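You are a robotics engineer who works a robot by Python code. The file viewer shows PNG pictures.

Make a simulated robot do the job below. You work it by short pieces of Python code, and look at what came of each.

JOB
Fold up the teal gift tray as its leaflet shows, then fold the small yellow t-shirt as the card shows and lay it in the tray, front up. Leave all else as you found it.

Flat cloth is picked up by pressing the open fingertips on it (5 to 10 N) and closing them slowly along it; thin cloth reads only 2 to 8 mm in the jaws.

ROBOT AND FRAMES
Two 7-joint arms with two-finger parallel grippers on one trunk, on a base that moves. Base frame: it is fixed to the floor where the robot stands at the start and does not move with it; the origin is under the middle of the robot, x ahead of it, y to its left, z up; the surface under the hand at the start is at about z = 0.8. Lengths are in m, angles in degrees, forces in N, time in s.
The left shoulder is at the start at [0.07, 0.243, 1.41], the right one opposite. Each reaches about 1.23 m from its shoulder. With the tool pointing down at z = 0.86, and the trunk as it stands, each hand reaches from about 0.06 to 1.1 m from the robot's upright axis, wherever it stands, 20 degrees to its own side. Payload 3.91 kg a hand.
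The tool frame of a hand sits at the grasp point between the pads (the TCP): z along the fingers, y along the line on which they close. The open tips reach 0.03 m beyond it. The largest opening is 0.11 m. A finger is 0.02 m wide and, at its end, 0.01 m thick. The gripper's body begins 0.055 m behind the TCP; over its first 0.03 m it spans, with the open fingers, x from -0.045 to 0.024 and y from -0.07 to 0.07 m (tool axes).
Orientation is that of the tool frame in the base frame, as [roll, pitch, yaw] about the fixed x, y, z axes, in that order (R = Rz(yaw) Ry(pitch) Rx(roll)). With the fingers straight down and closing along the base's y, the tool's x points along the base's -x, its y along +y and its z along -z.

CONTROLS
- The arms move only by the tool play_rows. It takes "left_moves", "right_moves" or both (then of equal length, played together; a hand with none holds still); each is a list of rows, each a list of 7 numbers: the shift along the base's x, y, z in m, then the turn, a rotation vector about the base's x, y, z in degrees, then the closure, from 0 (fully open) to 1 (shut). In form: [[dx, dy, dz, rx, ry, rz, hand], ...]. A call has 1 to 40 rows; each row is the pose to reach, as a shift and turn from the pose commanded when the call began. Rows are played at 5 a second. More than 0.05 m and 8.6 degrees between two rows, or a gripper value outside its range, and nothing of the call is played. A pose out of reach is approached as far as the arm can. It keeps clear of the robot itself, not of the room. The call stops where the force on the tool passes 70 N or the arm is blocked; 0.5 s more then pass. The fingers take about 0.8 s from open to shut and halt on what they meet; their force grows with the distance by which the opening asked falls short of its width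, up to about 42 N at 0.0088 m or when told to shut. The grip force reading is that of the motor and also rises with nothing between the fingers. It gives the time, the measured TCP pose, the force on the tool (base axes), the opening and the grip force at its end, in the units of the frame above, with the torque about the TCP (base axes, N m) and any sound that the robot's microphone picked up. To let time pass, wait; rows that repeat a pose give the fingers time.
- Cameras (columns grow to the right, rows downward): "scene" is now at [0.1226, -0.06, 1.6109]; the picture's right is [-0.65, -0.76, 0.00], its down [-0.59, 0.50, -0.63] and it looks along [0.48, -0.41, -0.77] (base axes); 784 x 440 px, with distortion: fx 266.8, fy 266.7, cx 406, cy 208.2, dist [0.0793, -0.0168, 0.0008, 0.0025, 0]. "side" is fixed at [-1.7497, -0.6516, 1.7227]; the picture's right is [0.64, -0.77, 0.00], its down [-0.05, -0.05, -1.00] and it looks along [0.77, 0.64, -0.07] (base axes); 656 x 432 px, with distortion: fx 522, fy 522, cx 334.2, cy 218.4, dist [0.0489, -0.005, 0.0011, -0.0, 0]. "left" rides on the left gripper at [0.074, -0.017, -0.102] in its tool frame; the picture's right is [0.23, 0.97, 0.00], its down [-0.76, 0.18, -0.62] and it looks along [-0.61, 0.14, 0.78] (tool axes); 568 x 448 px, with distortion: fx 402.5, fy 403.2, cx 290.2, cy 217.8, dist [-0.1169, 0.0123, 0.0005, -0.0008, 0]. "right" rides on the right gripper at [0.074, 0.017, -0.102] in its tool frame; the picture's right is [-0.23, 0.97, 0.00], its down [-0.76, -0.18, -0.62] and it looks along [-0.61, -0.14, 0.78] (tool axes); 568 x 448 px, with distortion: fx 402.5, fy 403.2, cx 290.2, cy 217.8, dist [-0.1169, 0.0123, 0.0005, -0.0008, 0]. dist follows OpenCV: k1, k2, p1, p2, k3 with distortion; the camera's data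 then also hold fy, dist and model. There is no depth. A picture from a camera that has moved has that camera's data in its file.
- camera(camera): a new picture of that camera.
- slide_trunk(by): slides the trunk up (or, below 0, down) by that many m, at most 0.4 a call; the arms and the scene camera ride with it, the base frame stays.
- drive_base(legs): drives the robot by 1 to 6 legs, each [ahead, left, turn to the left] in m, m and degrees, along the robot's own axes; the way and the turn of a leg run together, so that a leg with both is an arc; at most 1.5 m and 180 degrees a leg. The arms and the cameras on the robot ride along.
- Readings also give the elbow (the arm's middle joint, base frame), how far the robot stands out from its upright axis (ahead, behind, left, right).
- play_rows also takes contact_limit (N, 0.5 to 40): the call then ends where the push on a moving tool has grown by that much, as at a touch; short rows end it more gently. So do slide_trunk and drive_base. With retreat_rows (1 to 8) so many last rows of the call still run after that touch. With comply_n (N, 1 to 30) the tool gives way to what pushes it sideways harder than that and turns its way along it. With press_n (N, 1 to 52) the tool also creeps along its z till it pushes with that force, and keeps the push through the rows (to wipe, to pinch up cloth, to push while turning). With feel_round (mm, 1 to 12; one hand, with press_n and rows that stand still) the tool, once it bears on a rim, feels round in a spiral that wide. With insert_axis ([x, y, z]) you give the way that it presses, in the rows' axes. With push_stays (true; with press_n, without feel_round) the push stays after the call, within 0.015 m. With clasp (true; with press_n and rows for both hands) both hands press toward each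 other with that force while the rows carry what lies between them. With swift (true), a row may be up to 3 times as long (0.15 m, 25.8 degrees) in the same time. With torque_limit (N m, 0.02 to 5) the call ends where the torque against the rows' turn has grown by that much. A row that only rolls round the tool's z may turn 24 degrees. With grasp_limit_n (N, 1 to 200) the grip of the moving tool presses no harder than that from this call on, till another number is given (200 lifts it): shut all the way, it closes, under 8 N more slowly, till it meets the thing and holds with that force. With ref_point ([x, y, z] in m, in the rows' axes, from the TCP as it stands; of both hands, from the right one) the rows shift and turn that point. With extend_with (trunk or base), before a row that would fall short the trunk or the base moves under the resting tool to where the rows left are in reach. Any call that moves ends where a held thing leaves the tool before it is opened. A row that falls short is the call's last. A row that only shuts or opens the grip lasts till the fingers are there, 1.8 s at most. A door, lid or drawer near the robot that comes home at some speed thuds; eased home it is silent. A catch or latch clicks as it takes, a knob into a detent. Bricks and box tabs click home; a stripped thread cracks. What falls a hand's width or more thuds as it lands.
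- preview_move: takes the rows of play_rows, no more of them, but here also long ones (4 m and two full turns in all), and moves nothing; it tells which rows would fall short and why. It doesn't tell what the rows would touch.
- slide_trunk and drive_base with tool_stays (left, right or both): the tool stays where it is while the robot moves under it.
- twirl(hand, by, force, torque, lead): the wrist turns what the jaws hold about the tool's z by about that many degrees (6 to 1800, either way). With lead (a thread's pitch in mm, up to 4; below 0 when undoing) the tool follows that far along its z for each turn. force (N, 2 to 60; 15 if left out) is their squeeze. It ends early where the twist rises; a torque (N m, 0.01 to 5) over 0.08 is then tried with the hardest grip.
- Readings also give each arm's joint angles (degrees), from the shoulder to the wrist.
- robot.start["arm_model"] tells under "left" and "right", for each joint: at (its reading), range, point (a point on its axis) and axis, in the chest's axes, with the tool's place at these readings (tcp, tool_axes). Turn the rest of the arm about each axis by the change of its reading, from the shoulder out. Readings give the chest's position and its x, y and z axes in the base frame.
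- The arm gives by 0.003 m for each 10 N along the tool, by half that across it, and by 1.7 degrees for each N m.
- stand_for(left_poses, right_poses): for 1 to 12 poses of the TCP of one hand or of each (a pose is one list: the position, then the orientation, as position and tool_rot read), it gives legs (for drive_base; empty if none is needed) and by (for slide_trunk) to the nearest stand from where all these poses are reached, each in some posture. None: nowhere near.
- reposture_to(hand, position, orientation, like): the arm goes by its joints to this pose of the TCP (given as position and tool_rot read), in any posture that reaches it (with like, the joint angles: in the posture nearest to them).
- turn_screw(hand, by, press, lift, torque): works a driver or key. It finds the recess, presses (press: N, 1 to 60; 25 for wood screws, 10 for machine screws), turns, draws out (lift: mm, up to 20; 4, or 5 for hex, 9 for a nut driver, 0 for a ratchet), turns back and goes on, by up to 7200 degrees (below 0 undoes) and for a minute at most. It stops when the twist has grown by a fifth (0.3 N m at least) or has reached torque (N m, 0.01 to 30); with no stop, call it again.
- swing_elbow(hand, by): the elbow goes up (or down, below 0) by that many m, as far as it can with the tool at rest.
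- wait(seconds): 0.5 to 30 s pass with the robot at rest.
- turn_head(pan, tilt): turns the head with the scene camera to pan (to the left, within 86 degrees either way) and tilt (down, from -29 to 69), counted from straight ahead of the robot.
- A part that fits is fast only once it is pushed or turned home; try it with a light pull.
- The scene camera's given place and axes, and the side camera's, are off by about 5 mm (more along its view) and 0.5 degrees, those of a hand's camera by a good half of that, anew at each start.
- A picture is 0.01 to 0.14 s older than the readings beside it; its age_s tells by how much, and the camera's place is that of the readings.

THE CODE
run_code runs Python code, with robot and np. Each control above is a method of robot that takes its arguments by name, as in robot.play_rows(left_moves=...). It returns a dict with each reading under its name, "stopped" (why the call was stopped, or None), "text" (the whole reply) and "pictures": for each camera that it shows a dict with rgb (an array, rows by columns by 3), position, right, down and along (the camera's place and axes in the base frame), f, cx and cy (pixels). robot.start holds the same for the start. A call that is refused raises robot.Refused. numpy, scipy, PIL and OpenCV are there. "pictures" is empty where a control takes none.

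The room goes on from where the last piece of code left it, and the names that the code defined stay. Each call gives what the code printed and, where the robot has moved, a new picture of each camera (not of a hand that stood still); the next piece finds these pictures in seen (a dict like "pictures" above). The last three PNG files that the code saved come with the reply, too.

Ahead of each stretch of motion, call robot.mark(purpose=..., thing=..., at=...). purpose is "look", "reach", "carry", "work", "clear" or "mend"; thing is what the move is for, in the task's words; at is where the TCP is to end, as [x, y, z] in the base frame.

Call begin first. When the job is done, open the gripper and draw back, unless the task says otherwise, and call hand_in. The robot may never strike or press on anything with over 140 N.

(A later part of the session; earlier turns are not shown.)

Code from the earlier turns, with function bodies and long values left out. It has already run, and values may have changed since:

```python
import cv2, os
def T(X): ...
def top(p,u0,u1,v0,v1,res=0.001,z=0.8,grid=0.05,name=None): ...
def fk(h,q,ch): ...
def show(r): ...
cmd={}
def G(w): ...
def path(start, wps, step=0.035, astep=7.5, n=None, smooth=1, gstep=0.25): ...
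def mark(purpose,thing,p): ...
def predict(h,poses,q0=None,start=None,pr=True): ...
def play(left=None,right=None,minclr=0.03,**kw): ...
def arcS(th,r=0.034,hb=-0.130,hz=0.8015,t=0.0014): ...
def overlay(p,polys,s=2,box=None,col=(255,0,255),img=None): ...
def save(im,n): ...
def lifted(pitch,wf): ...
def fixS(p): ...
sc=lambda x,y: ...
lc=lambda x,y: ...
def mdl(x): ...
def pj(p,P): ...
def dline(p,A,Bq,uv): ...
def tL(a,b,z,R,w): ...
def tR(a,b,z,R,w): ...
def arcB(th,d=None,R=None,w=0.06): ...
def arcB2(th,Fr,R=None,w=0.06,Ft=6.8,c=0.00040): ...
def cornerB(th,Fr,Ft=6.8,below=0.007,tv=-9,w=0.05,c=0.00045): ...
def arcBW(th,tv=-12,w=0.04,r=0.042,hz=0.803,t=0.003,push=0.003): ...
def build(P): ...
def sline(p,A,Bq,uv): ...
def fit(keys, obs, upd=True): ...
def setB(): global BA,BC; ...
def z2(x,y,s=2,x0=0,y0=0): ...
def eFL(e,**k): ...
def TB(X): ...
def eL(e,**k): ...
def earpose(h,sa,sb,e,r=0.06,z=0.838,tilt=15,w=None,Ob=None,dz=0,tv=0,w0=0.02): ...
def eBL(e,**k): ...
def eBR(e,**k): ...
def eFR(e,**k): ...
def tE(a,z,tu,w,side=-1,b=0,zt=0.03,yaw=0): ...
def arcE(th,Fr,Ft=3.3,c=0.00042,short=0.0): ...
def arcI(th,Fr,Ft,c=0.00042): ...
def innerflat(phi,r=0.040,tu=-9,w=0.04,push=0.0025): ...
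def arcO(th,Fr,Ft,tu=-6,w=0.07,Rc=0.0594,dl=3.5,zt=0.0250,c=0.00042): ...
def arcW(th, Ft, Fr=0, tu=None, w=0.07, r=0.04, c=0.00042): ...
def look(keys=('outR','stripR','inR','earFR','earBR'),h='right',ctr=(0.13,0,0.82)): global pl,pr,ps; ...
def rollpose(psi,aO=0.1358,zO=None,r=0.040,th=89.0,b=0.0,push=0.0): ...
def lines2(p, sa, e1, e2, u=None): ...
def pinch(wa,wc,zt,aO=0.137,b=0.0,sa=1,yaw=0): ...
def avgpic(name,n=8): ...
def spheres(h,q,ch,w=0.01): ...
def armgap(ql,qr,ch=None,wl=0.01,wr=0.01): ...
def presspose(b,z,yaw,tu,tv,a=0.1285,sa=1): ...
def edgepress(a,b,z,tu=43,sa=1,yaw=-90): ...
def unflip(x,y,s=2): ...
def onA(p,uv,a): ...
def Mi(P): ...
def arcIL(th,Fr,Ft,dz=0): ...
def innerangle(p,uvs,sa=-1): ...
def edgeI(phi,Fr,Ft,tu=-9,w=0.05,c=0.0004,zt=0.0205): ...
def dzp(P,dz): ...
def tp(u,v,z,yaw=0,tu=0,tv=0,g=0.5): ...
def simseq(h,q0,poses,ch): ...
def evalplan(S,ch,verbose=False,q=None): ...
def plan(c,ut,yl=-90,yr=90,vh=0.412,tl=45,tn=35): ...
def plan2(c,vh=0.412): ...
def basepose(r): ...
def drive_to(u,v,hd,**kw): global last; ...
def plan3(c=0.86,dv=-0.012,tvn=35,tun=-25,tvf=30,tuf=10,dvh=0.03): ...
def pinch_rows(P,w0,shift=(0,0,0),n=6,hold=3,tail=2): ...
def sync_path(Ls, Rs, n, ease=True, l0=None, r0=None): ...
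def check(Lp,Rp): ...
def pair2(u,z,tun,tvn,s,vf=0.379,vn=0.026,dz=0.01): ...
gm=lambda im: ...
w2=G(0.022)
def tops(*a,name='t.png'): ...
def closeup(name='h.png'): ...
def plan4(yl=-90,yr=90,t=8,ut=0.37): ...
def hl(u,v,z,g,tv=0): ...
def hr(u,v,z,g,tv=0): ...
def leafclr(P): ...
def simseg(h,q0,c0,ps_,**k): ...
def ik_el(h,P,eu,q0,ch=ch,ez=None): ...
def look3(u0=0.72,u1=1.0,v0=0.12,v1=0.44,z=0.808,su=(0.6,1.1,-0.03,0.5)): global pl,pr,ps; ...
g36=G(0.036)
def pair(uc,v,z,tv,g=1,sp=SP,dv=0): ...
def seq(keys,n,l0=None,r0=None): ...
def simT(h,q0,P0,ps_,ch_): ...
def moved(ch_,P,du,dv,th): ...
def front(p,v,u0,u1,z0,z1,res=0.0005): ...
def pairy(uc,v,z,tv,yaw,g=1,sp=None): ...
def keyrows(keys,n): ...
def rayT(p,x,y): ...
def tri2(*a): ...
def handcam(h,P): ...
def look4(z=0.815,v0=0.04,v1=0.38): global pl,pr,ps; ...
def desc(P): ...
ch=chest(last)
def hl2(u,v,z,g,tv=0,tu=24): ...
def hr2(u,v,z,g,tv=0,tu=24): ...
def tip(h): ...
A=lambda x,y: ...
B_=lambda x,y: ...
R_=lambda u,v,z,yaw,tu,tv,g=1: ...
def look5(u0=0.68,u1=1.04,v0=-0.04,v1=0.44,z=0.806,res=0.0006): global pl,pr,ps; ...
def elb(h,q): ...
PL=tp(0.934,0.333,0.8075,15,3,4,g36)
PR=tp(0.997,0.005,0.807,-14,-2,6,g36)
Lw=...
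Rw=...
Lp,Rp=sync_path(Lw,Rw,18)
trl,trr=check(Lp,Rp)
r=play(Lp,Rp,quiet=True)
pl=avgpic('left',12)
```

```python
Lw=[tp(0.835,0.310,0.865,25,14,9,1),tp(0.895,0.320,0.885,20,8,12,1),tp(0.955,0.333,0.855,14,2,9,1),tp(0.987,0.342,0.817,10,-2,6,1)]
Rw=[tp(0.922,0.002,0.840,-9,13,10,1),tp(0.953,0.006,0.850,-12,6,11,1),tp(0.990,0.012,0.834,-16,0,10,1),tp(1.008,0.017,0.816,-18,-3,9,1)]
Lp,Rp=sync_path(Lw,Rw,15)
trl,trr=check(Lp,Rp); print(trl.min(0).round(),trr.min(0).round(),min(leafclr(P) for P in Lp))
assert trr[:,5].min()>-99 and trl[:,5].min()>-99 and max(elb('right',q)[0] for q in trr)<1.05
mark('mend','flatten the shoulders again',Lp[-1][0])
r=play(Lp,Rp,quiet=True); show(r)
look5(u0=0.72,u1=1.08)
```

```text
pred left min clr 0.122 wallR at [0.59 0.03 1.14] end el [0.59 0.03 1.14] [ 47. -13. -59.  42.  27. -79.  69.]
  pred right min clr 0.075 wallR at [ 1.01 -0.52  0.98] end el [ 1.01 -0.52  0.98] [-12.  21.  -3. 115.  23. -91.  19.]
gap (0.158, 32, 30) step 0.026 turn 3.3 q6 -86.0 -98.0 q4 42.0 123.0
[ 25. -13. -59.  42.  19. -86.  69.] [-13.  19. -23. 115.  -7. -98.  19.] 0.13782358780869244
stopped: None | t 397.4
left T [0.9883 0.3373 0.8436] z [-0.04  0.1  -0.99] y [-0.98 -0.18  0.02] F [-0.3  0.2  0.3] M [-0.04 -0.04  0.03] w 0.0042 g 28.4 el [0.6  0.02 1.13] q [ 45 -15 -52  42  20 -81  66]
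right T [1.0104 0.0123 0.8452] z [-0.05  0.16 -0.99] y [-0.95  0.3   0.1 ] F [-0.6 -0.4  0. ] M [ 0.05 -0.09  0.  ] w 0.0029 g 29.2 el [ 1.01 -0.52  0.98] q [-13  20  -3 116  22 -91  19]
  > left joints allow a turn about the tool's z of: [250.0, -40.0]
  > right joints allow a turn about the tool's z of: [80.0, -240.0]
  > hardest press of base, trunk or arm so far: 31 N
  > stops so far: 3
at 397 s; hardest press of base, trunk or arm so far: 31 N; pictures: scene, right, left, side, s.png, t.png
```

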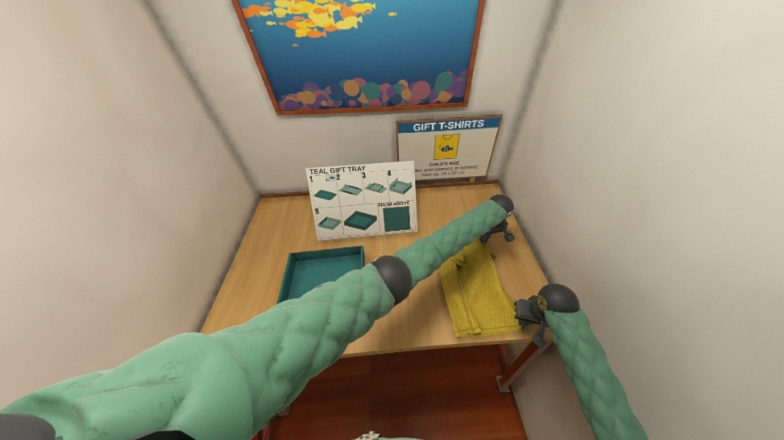

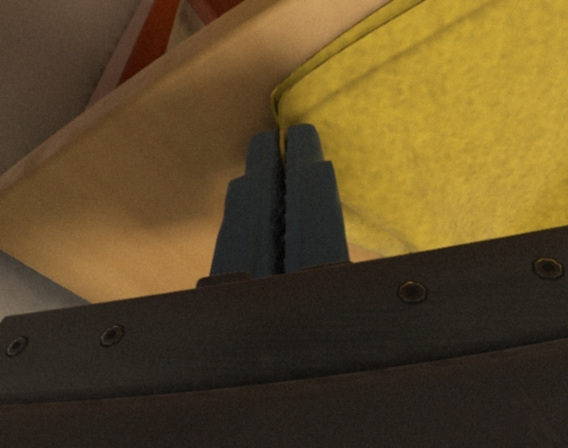

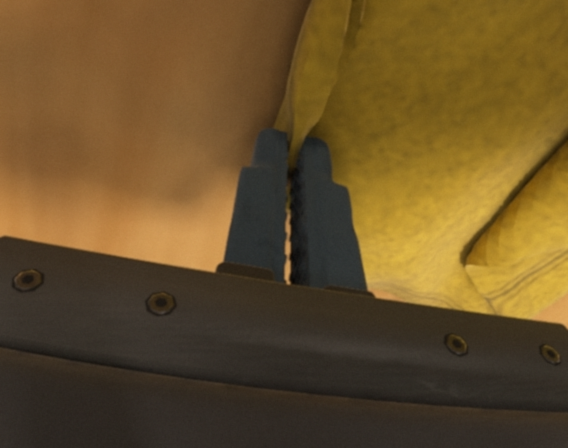

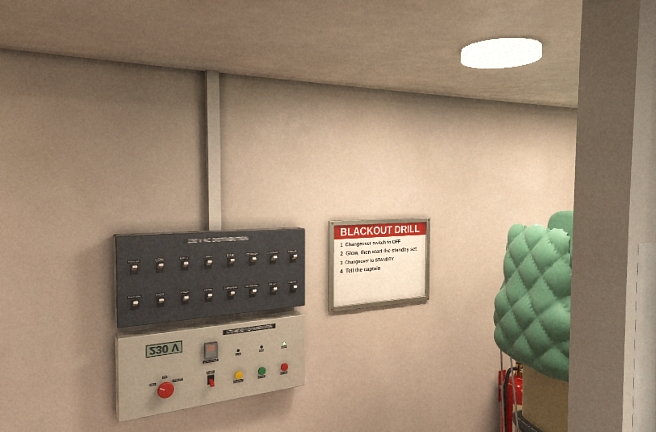

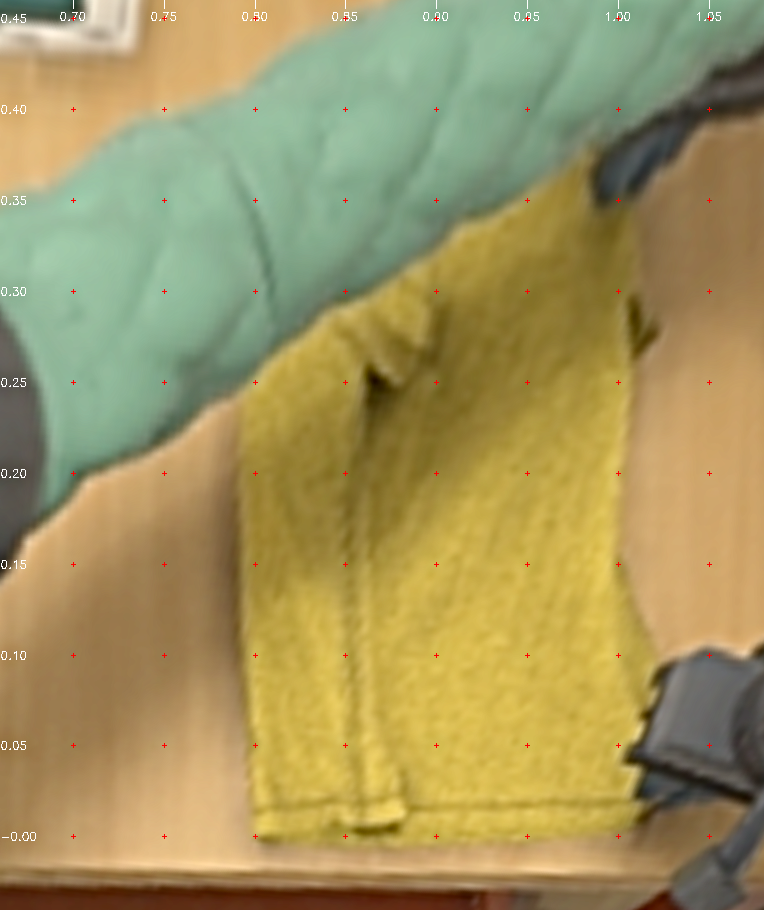

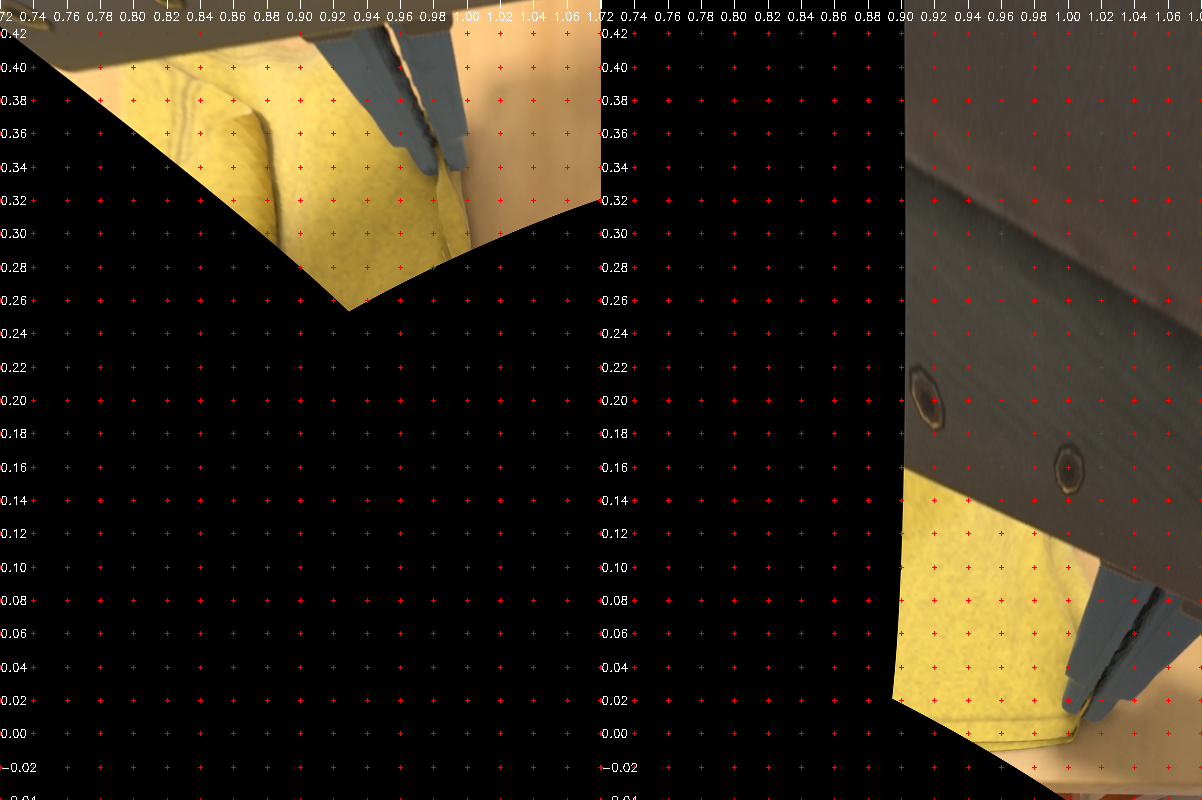

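```python
Lp=[tp(0.987,0.342,0.817,10,-2,6,G(0.012)),tp(0.987,0.342,0.818,10,-2,6,G(0.022)),tp(0.988,0.342,0.824,10,-2,6,G(0.028)),tp(0.989,0.340,0.84,10,0,8,G(0.03)),tp(0.990,0.335,0.858,10,3,10,G(0.03)),tp(0.990,0.330,0.868,10,5,11,G(0.03))]
mark('mend','let go of the back, to take the sleeve alone',Lp[-1][0])
r=play(Lp,quiet=True); show(r)
ps=fixS(avgpic('scene',12)); pl=avgpic('left',12)
save(cv2.resize(gm(pl['rgb'])[0:280,130:510],None,fx=3,fy=3,interpolation=cv2.INTER_CUBIC),'h.png')
top(dict(pl,rgb=gm(pl['rgb'])),0.78,1.08,0.22,0.46,0.0003,0.808,0.02,'t.png')
save(cv2.resize(gm(ps['rgb'])[215:300,440:530],None,fx=10,fy=10,interpolation=cv2.INTER_CUBIC),'s.png')
```

```text
stopped: None | t 399.9
left T [0.9874 0.3226 0.8938] z [ 0.09  0.19 -0.98] y [-0.98 -0.16 -0.12] F [-0.2  0.1  0.4] M [-0.04 -0.04 -0.01] w 0.031 g 0.1 el [0.54 0.01 1.1 ] q [ 41  -9 -52  60  20 -82  70]
right T [1.0103 0.0125 0.8453] z [-0.05  0.16 -0.99] y [-0.95  0.3   0.1 ] F [-0.5 -0.4  0.3] M [ 0.03 -0.08  0.  ] w 0.0029 g 29.7 el [ 1.01 -0.52  0.98] q [-13  20  -3 116  22 -91  19]
  > left joints allow a turn about the tool's z of: [260.0, -50.0]
  > hardest press of base, trunk or arm so far: 31 N
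  > stops so far: 3
at 400 s; hardest press of base, trunk or arm so far: 31 N; pictures: scene, left, side, h.png, t.png, s.png
```

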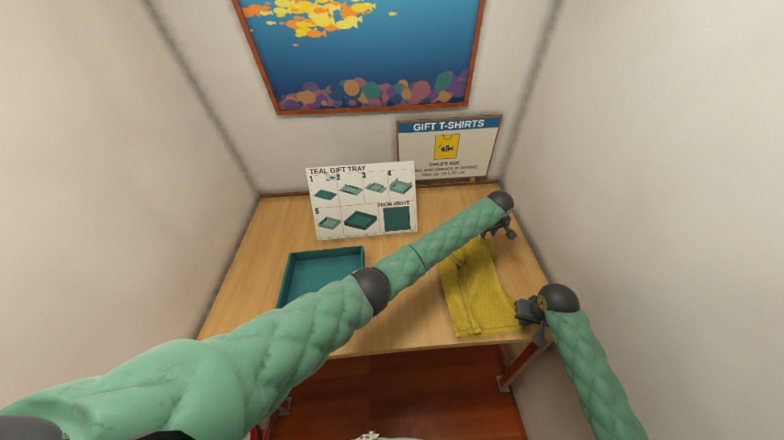

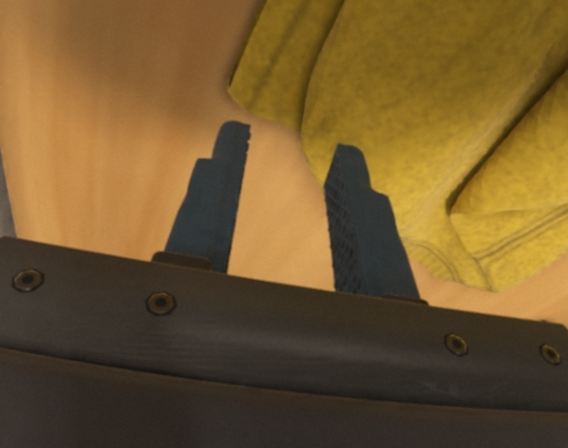

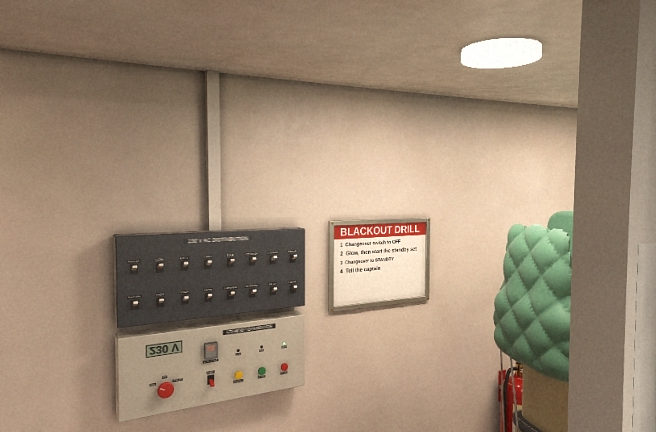

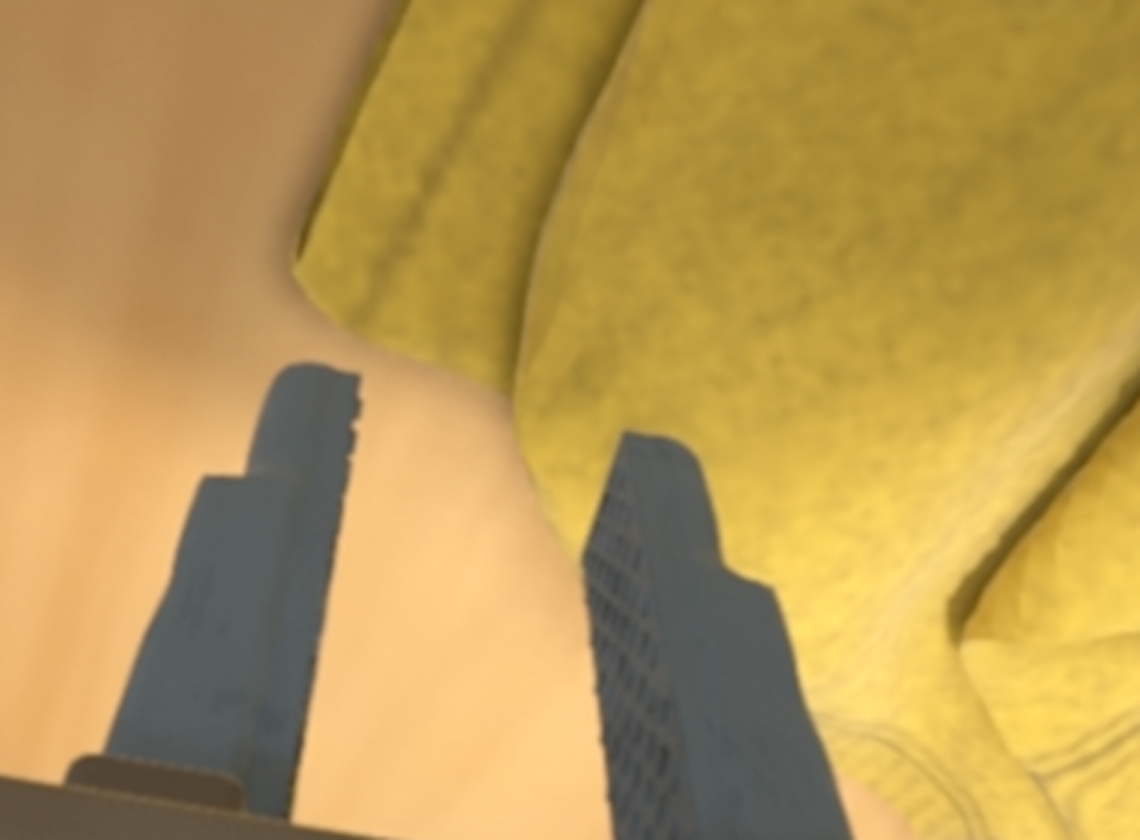

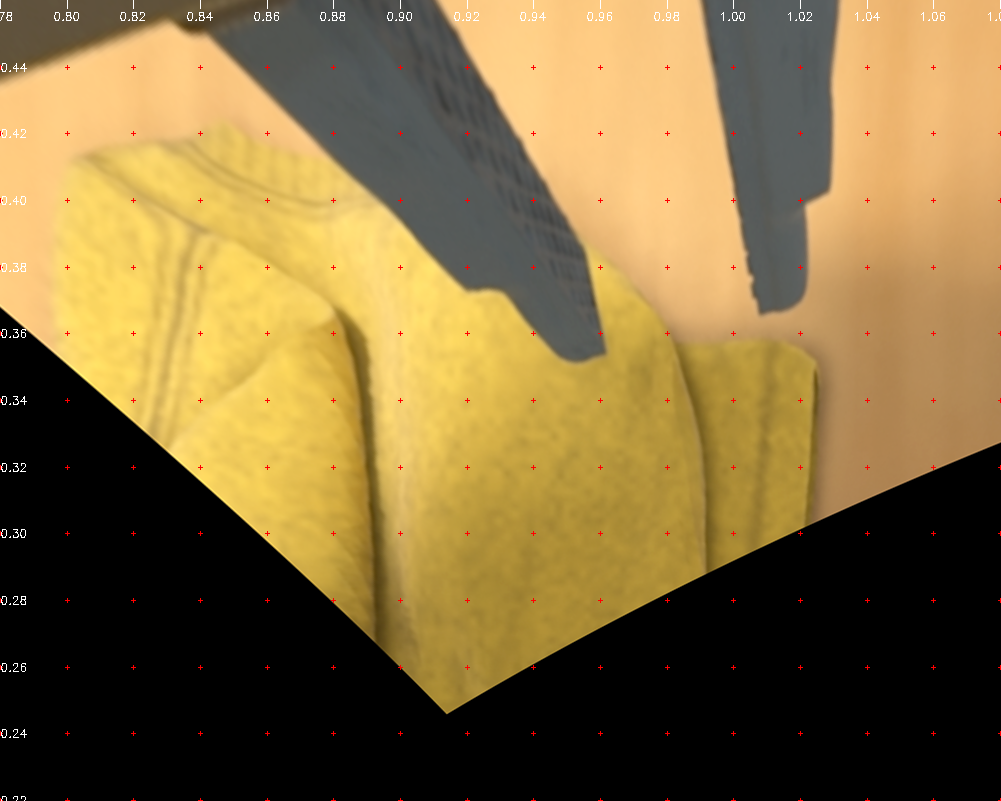

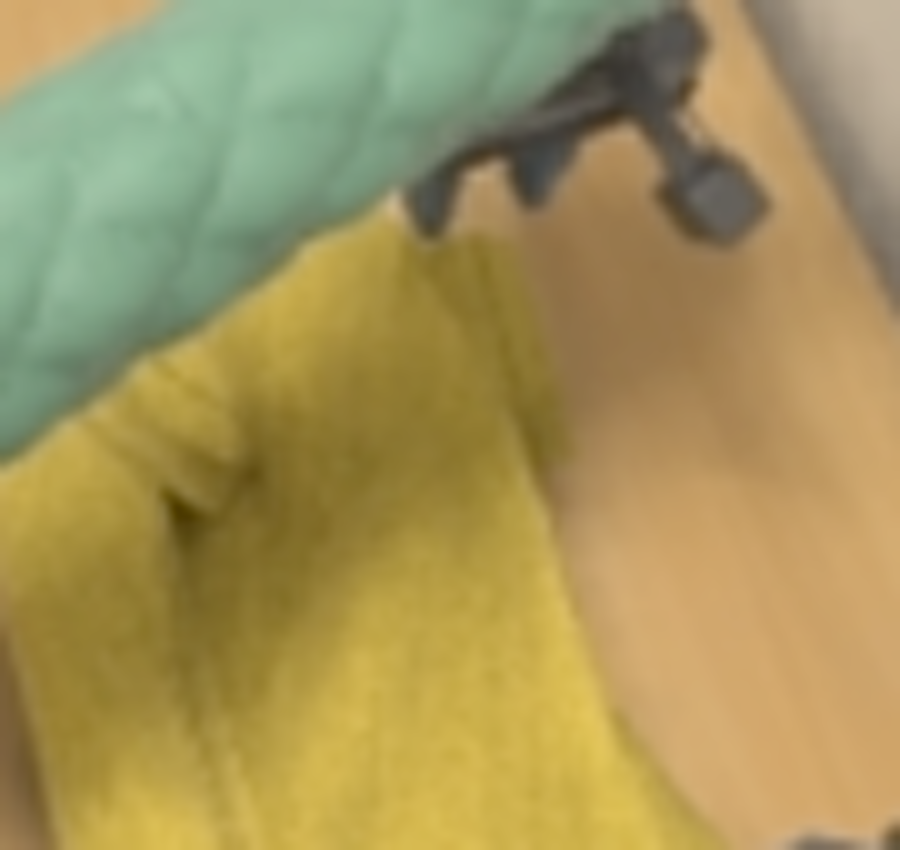

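```python
g30=G(0.03)
PL=tp(1.016,0.337,0.808,3,-1,5,g30)
Lp=path(cmd['left'],[tp(1.012,0.336,0.84,5,1,8,g30),PL],n=5)
c,trl=predict('left',Lp); print(trl[-1].round()); play(Lp,preview=True,quiet=True)
mark('mend','pinch the right cuff alone',PL[0])
r=play(Lp,quiet=True)
assert r['stopped'] is None
r=play(left=pinch_rows(PL,0.03,(-0.004,0,0),n=4,hold=2,tail=2),press_n=6,quiet=True); show(r)
pl=avgpic('left',12)
save(cv2.resize(gm(pl['rgb'])[0:280,130:510],None,fx=3,fy=3,interpolation=cv2.INTER_CUBIC),'h.png')
```

```text
pred left min clr 0.098 wallR at [0.61 0.04 1.17] end el [0.61 0.04 1.17] [ 50. -16. -64.  35.  34. -75.  63.]
[ 50. -16. -64.  35.  34. -75.  63.]
every row is in reach
stopped: None | t 405.0
left T [1.0141 0.3332 0.8319] z [-0.01  0.08 -1.  ] y [-1.   -0.06  0.01] F [1.4 0.1 5.5] M [-0.03 -0.    0.01] w 0.003 g 36.1 el [0.61 0.05 1.18] q [ 53 -15 -74  35  44 -73  65]
right T [1.0106 0.0123 0.8454] z [-0.05  0.16 -0.99] y [-0.95  0.3   0.1 ] F [-0.5 -0.2  0.1] M [ 0.02 -0.08  0.  ] w 0.0029 g 29.0 el [ 1.01 -0.52  0.98] q [-13  20  -3 116  22 -91  19]
  > left joints allow a turn about the tool's z of: [240.0, -110.0]
  > hardest press of base, trunk or arm so far: 31 N
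  > stops so far: 3
at 405 s; hardest press of base, trunk or arm so far: 31 N; pictures: scene, left, side, h.png
```

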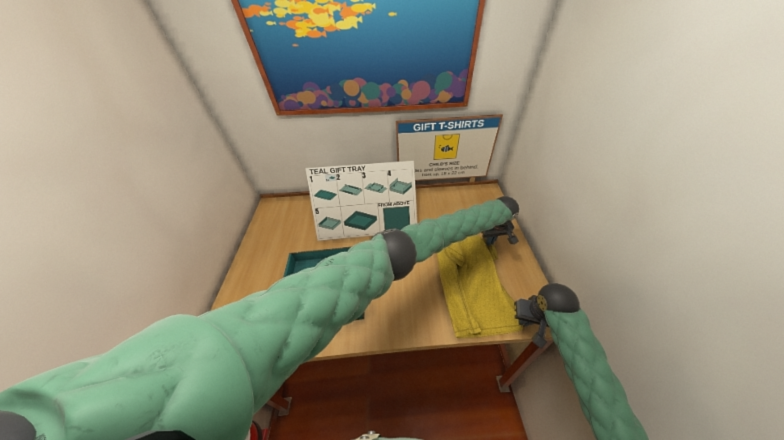

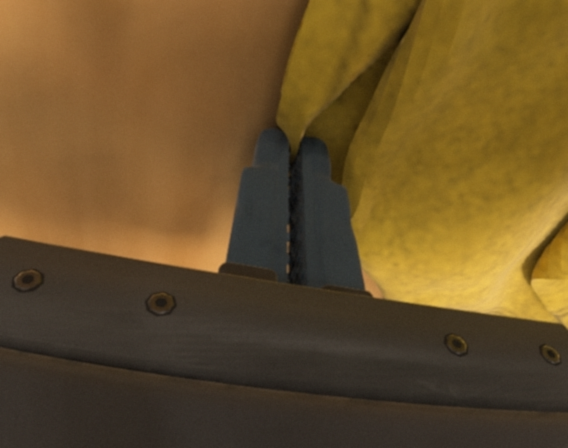

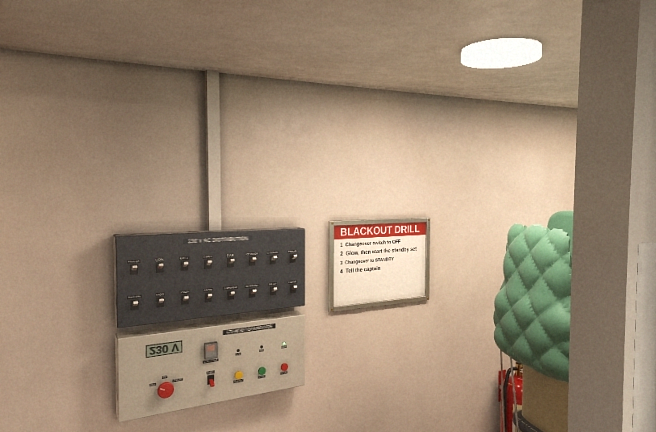

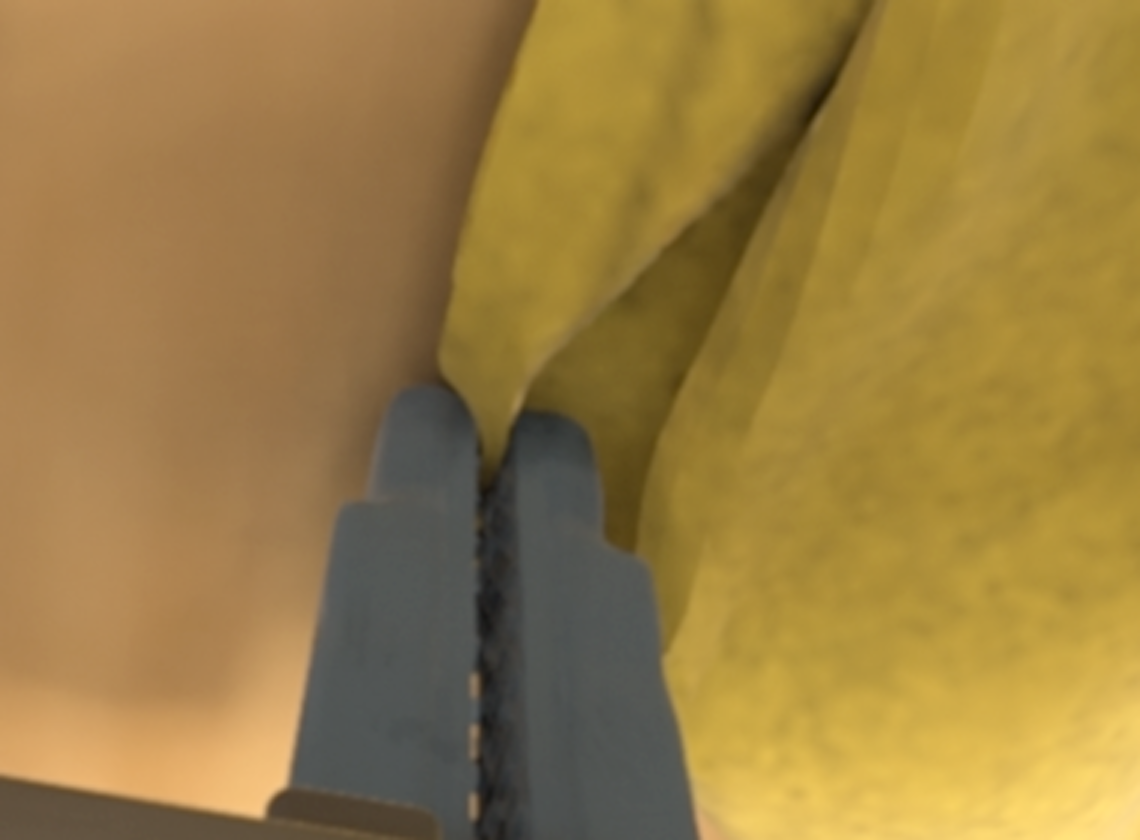

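```python
print(tip('left'))
Lw=[tp(1.030,0.333,0.825,3,7,7,1),tp(1.062,0.322,0.865,1,17,11,1),tp(1.070,0.315,0.897,-1,22,14,1),tp(1.025,0.315,0.933,0,17,16,1),tp(0.975,0.317,0.944,3,13,17,1)]
Rw=[tp(1.008,0.017,0.817,-18,-3,9,1),tp(1.008,0.016,0.818,-18,-2,9,1),tp(1.006,0.015,0.822,-18,-1,10,1),tp(0.992,0.014,0.838,-17,2,11,1),tp(0.972,0.014,0.849,-15,6,12,1)]
Lp,Rp=sync_path(Lw,Rw,15)
trl,trr=check(Lp,Rp); print(trl.min(0).round(),trr.min(0).round(),max(T(fk('left',q,ch)[2][5])[0] for q in trl))
assert trr[:,5].min()>-99 and trl[:,5].min()>-99 and max(elb('right',q)[0] for q in trr)<1.05
mark('work','small yellow t-shirt: fold the right side and sleeve in',[0.82,0.315,0.855])
r=play(Lp,Rp,quiet=True); show(r)
look5(u0=0.72,u1=1.08)
```

```text
[1.0137 0.3357 0.802 ]
  pred left min clr 0.103 wallR at [0.6  0.06 1.18] end el [0.44 0.11 1.17] [ 54.   5. -76.  77.  39. -74.  81.]
  pred right min clr 0.073 wallR at [ 1.01 -0.52  0.98] end el [ 1.   -0.53  0.98] [-13.  20.  -9. 122.  10. -93.  23.]
gap (0.149, 32, 15) step 0.023 turn 4.4 q6 -74.0 -93.0 q4 37.0 122.0
[ 53. -14. -76.  37.  39. -74.  66.] [-14.  20.  -9. 116.  10. -93.  19.] 1.0055591058880111
stopped: None | t 408.5
left T [0.9668 0.3083 0.9694] z [ 0.22  0.29 -0.93] y [-0.97  0.02 -0.23] F [-0.5  0.4 -0.2] M [-0.07 -0.08 -0.03] w 0.0029 g 36.0 el [0.44 0.1  1.15] q [ 52   4 -73  77  36 -76  79]
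right T [0.9702 0.0083 0.8785] z [ 0.1   0.2  -0.97] y [-0.96  0.28 -0.04] F [-0.4 -0.3  0. ] M [ 0.04 -0.05  0.  ] w 0.0029 g 29.3 el [ 1.01 -0.53  0.98] q [-13  20  -9 122  10 -93  23]
  > left joints allow a turn about the tool's z of: [280.0, -120.0]
  > right joints allow a turn about the tool's z of: [60.0, -250.0]
  > hardest press of base, trunk or arm so far: 31 N
  > stops so far: 3
at 409 s; hardest press of base, trunk or arm so far: 31 N; pictures: scene, right, left, side, s.png, t.png
```

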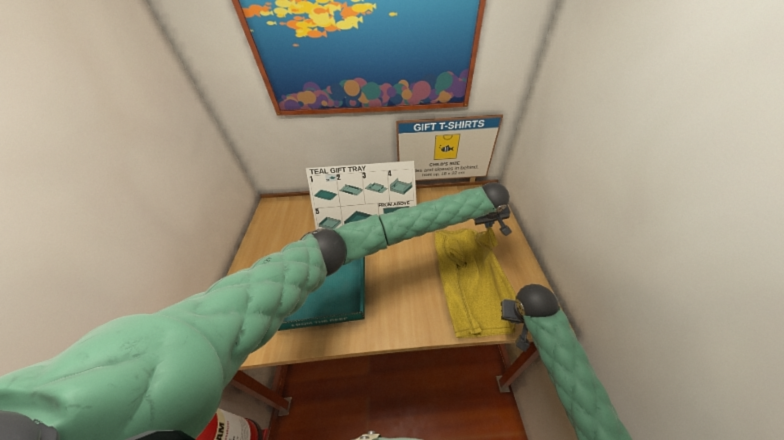

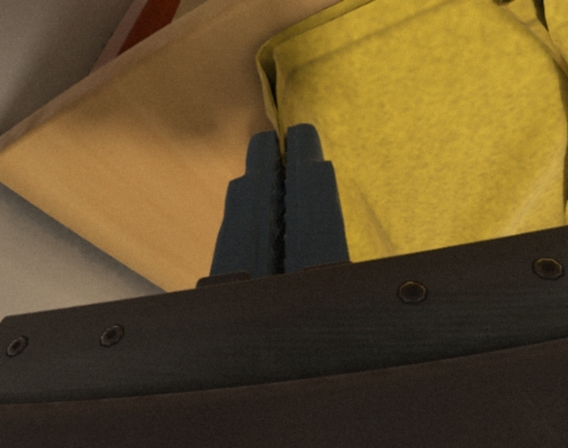

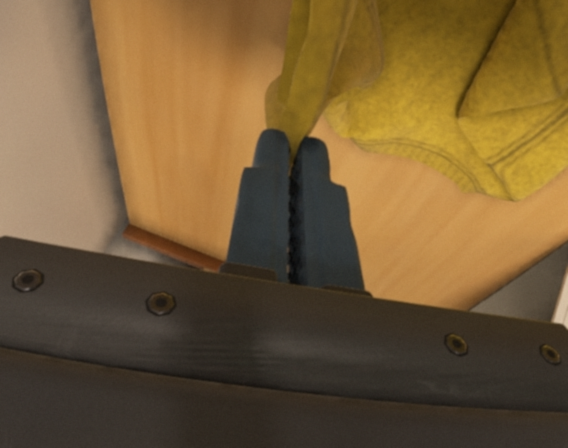

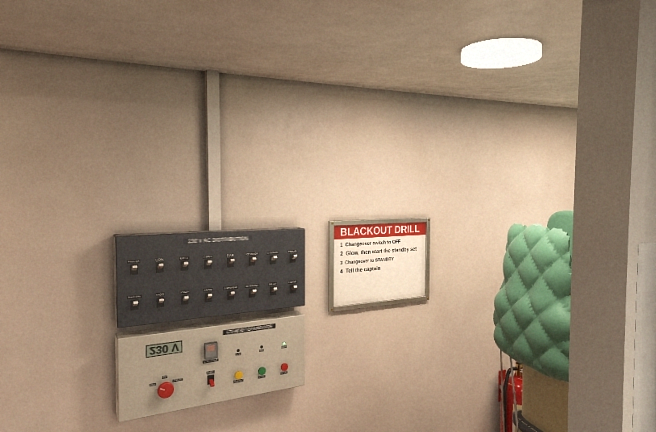

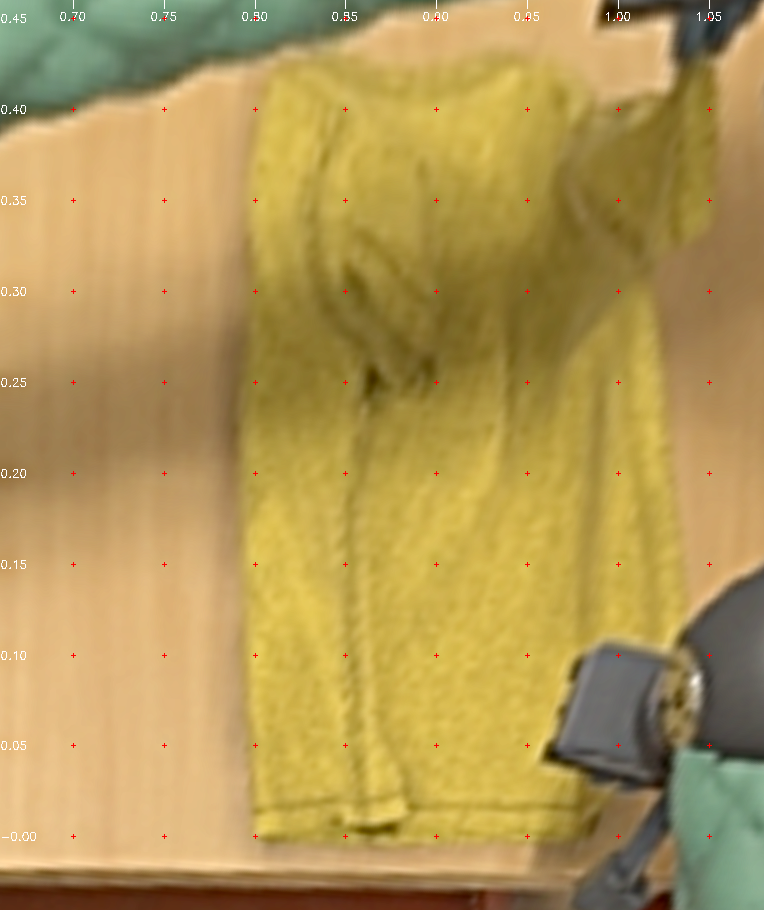

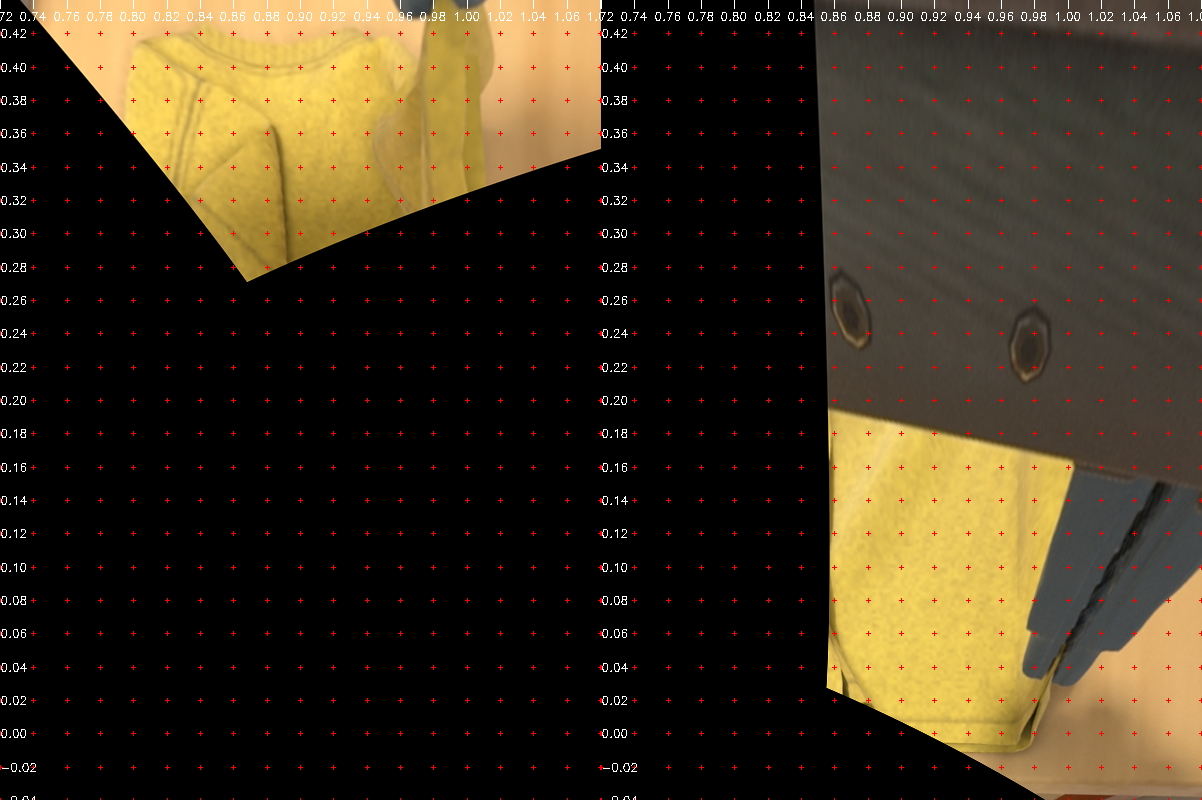

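```python
Lw=[tp(0.935,0.330,0.932,5,13,16,1),tp(0.882,0.329,0.897,7,15,12,1),tp(0.847,0.327,0.857,8,17,9,1),tp(0.827,0.324,0.829,9,18,7,1)]
Rw=[tp(0.952,0.011,0.847,-13,9,12,1),tp(0.938,0.010,0.836,-11,13,11,1),tp(0.930,0.010,0.827,-10,17,10,1),tp(0.926,0.011,0.820,-9,19,10,1)]
Lp,Rp=sync_path(Lw,Rw,11)
trl,trr=check(Lp,Rp); print(trl.min(0).round(),trr.min(0).round(),min(leafclr(P) for P in Lp))
assert trr[:,5].min()>-99 and trl[:,5].min()>-99 and max(elb('right',q)[0] for q in trr)<1.05
r=play(Lp,Rp,quiet=True); show(r)
look5(u0=0.72,u1=1.08)
```

```text
pred left min clr 0.182 lever at [0.31 0.06 1.1 ] end el [0.31 0.06 1.1 ] [ 43.  16. -68.  79.  46. -66.  73.]
  pred right min clr 0.083 wallR at [ 1.   -0.53  0.98] end el [ 0.99 -0.51  0.97] [-11.  19. -21. 119.  -8. -97.  25.]
gap (0.154, 32, 15) step 0.028 turn 2.2 q6 -75.0 -97.0 q4 77.0 123.0
[ 43.   5. -72.  77.  36. -75.  73.] [-13.  19. -21. 119.  -8. -97.  23.] 0.11263485564854904
stopped: None | t 411.4
left T [0.8156 0.3197 0.8544] z [ 0.31  0.12 -0.94] y [-0.94 -0.12 -0.32] F [-0.3 -0.   0.5] M [-0.01 -0.03 -0.02] w 0.0029 g 35.8 el [0.32 0.06 1.1 ] q [ 43  16 -68  78  46 -66  73]
right T [0.9169 0.0062 0.8478] z [ 0.32  0.16 -0.93] y [-0.93  0.21 -0.29] F [-0.4 -0.7 -0.1] M [0.06 0.01 0.01] w 0.0029 g 28.9 el [ 0.99 -0.51  0.97] q [-11  19 -21 119  -8 -96  25]
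  > left joints allow a turn about the tool's z of: [270.0, -130.0]
  > right joints allow a turn about the tool's z of: [70.0, -280.0]
  > hardest press of base, trunk or arm so far: 31 N
  > stops so far: 3
at 411 s; hardest press of base, trunk or arm so far: 31 N; pictures: scene, right, left, side, s.png, t.png
```

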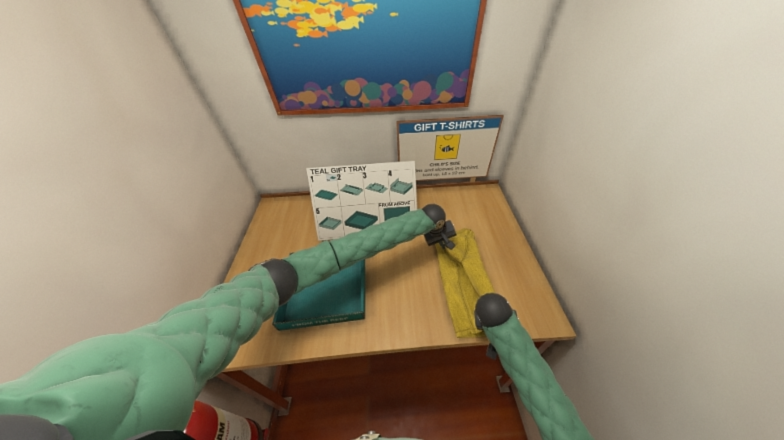

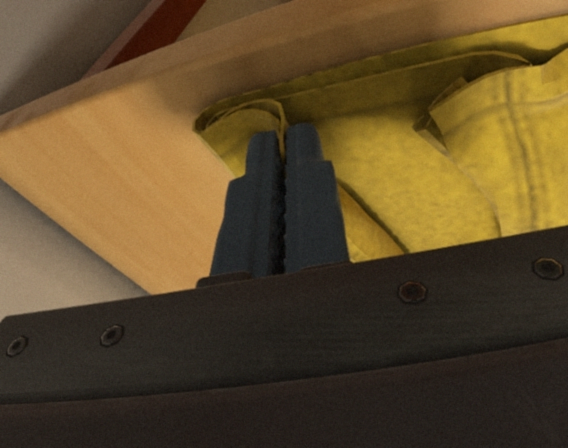

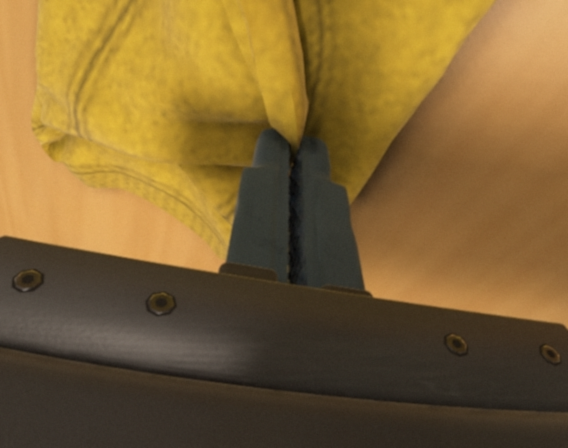

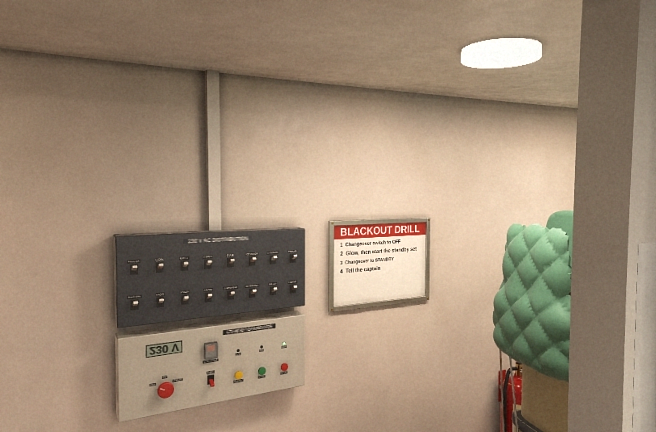

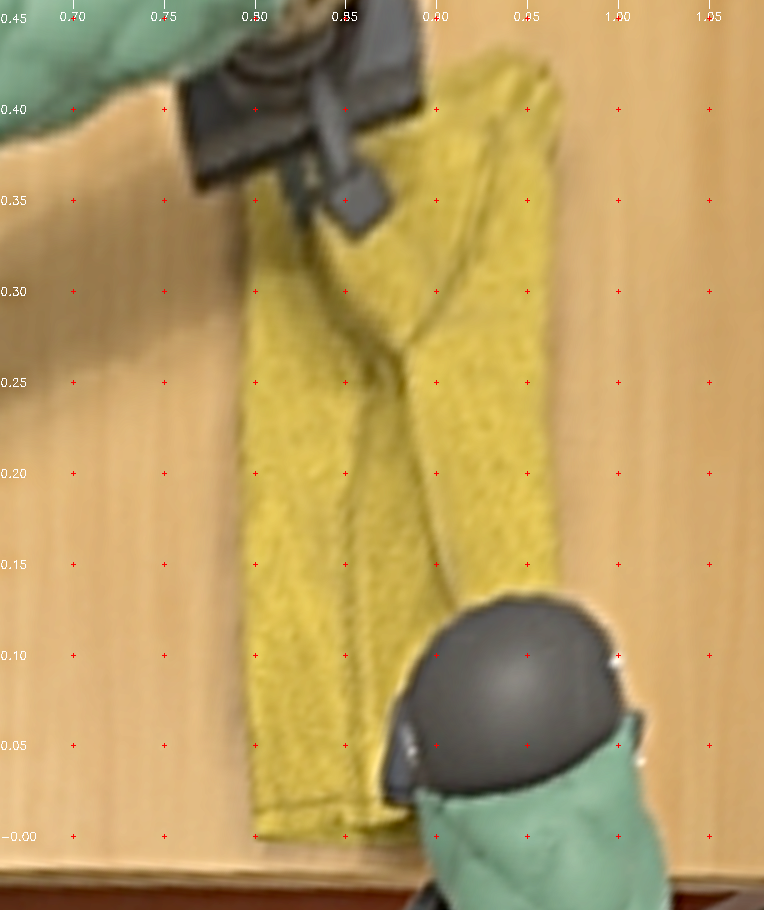

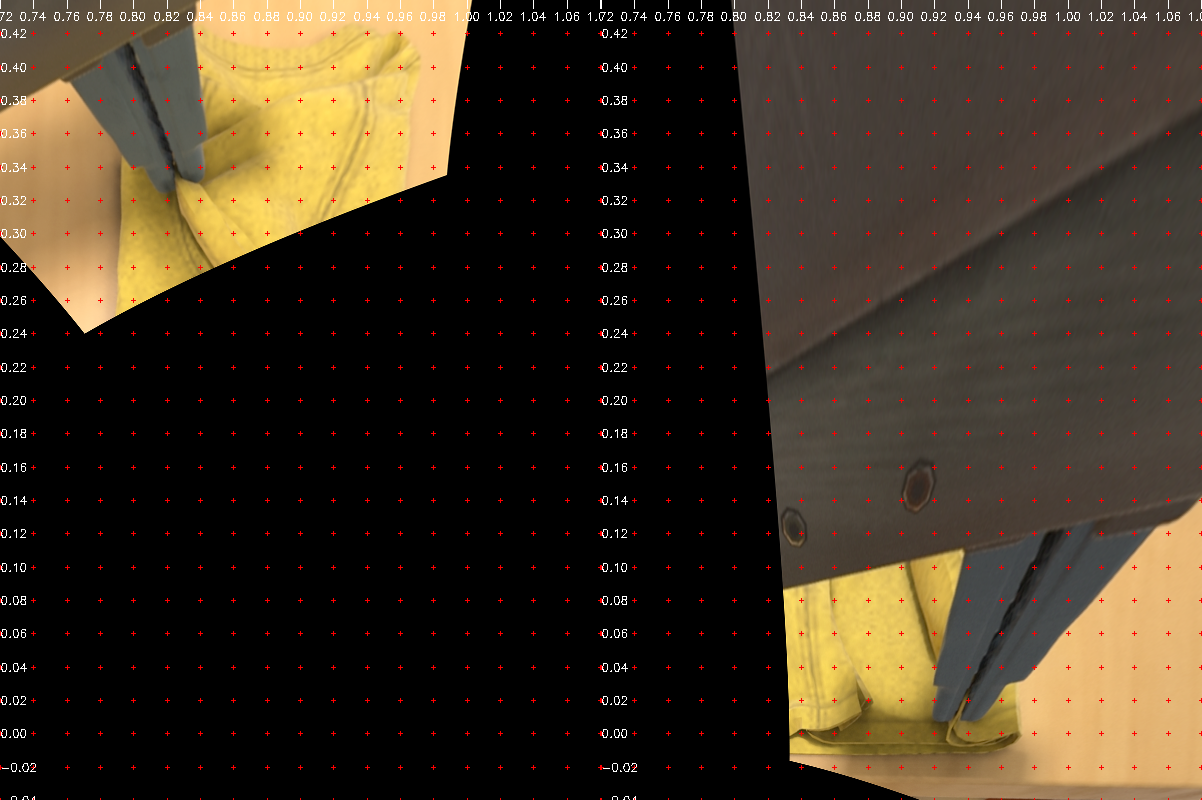

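```python
Lk=[(0.825,0.324,0.824,1),(0.824,0.324,0.821,G(0.010)),(0.821,0.324,0.820,G(0.018)),(0.815,0.324,0.819,w2),(0.807,0.323,0.819,w2),(0.801,0.322,0.828,w2),(0.799,0.320,0.85,G(0.026))]
Rk=[(0.921,0.011,0.816,1),(0.918,0.011,0.813,G(0.010)),(0.914,0.011,0.812,G(0.018)),(0.906,0.011,0.812,w2),(0.897,0.011,0.813,w2),(0.891,0.011,0.822,w2),(0.892,0.011,0.845,G(0.026))]
Lp=[tp(u,v,z,9,18,7+0.4*i,g) for i,(u,v,z,g) in enumerate(Lk)]; Rp=[tp(u,v,z,-9,19-1.0*i,10+0.4*i,g) for i,(u,v,z,g) in enumerate(Rk)]
g34=G(0.034)
Lw=[tp(0.79,0.27,0.89,25,20,14,G(0.03)),tp(0.79,0.13,0.895,58,24,15,g34),tp(0.805,0.03,0.88,84,24,14,g34),hl2(0.817,-0.002,0.862,g34,12,23)]
Rw=[tp(0.92,0.008,0.875,-25,4,16,G(0.03)),tp(0.945,0.004,0.885,-58,-12,16,g34),tp(0.95,0.0,0.875,-84,-21,15,g34),hr2(0.944,-0.004,0.862,g34,14,23)]
L2,R2=sync_path(Lw,Rw,19,l0=Lp[-1],r0=Rp[-1])
Lp+=L2;Rp+=R2
trl,trr=check(Lp,Rp); print(trl.min(0).round(),trl.max(0).round(),trr.min(0).round(),trr.max(0).round())
print([elb('left',q).round(2).tolist() for q in trl[::3]]); print([ (float(elb('right',q)[0].round(3)),int(q[5])) for q in trr])
print([armgap(a,b,ch,0.03,0.03)[0] for a,b in zip(trl,trr)])
```

```text
pred left min clr 0.052 lever at [ 0.23 -0.1   1.01] end el [ 0.27 -0.24  0.95] [  5.  14. -54. 115.  11. -81. 156.]
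  pred right min clr 0.086 wallR at [ 0.84 -0.51  0.95] end el [ 0.84 -0.51  0.95] [ -14.    2.   13.  121.   32. -102.   73.]
gap (0.037, 32, 32) step 0.031 turn 7.6 q6 -81.0 -103.0 q4 78.0 127.0
[  5.  14. -68.  78.  11. -81.  73.] [ 42.  23. -54. 116.  46. -65. 156.] [ -16.   -1.  -22.  118.   -8. -103.   25.] [-11.  19.  14. 127.  32. -93.  73.]
[[0.31, 0.06, 1.1], [0.3, 0.05, 1.1], [0.28, 0.06, 1.11], [0.26, 0.05, 1.1], [0.24, 0.02, 1.08], [0.23, -0.05, 1.04], [0.23, -0.13, 0.99], [0.25, -0.2, 0.97], [0.27, -0.23, 0.96]]
[(0.986, -95), (0.985, -94), (0.983, -94), (0.979, -93), (0.975, -93), (0.973, -93), (0.975, -95), (0.973, -95), (0.97, -95), (0.965, -94), (0.96, -94), (0.951, -93), (0.939, -93), (0.924, -94), (0.907, -95), (0.888, -96), (0.868, -97), (0.848, -98), (0.832, -101), (0.82, -102), (0.82, -103), (0.825, -103), (0.834, -102), (0.841, -102), (0.844, -102), (0.845, -101)]
[0.158, 0.157, 0.157, 0.156, 0.154, 0.153, 0.151, 0.147, 0.143, 0.139, 0.134, 0.127, 0.119, 0.112, 0.107, 0.099, 0.096, 0.098, 0.08, 0.067, 0.059, 0.054, 0.051, 0.046, 0.041, 0.037]
at 411 s; hardest press of base, trunk or arm so far: 31 N; pictures: none, as the robot has not moved
```

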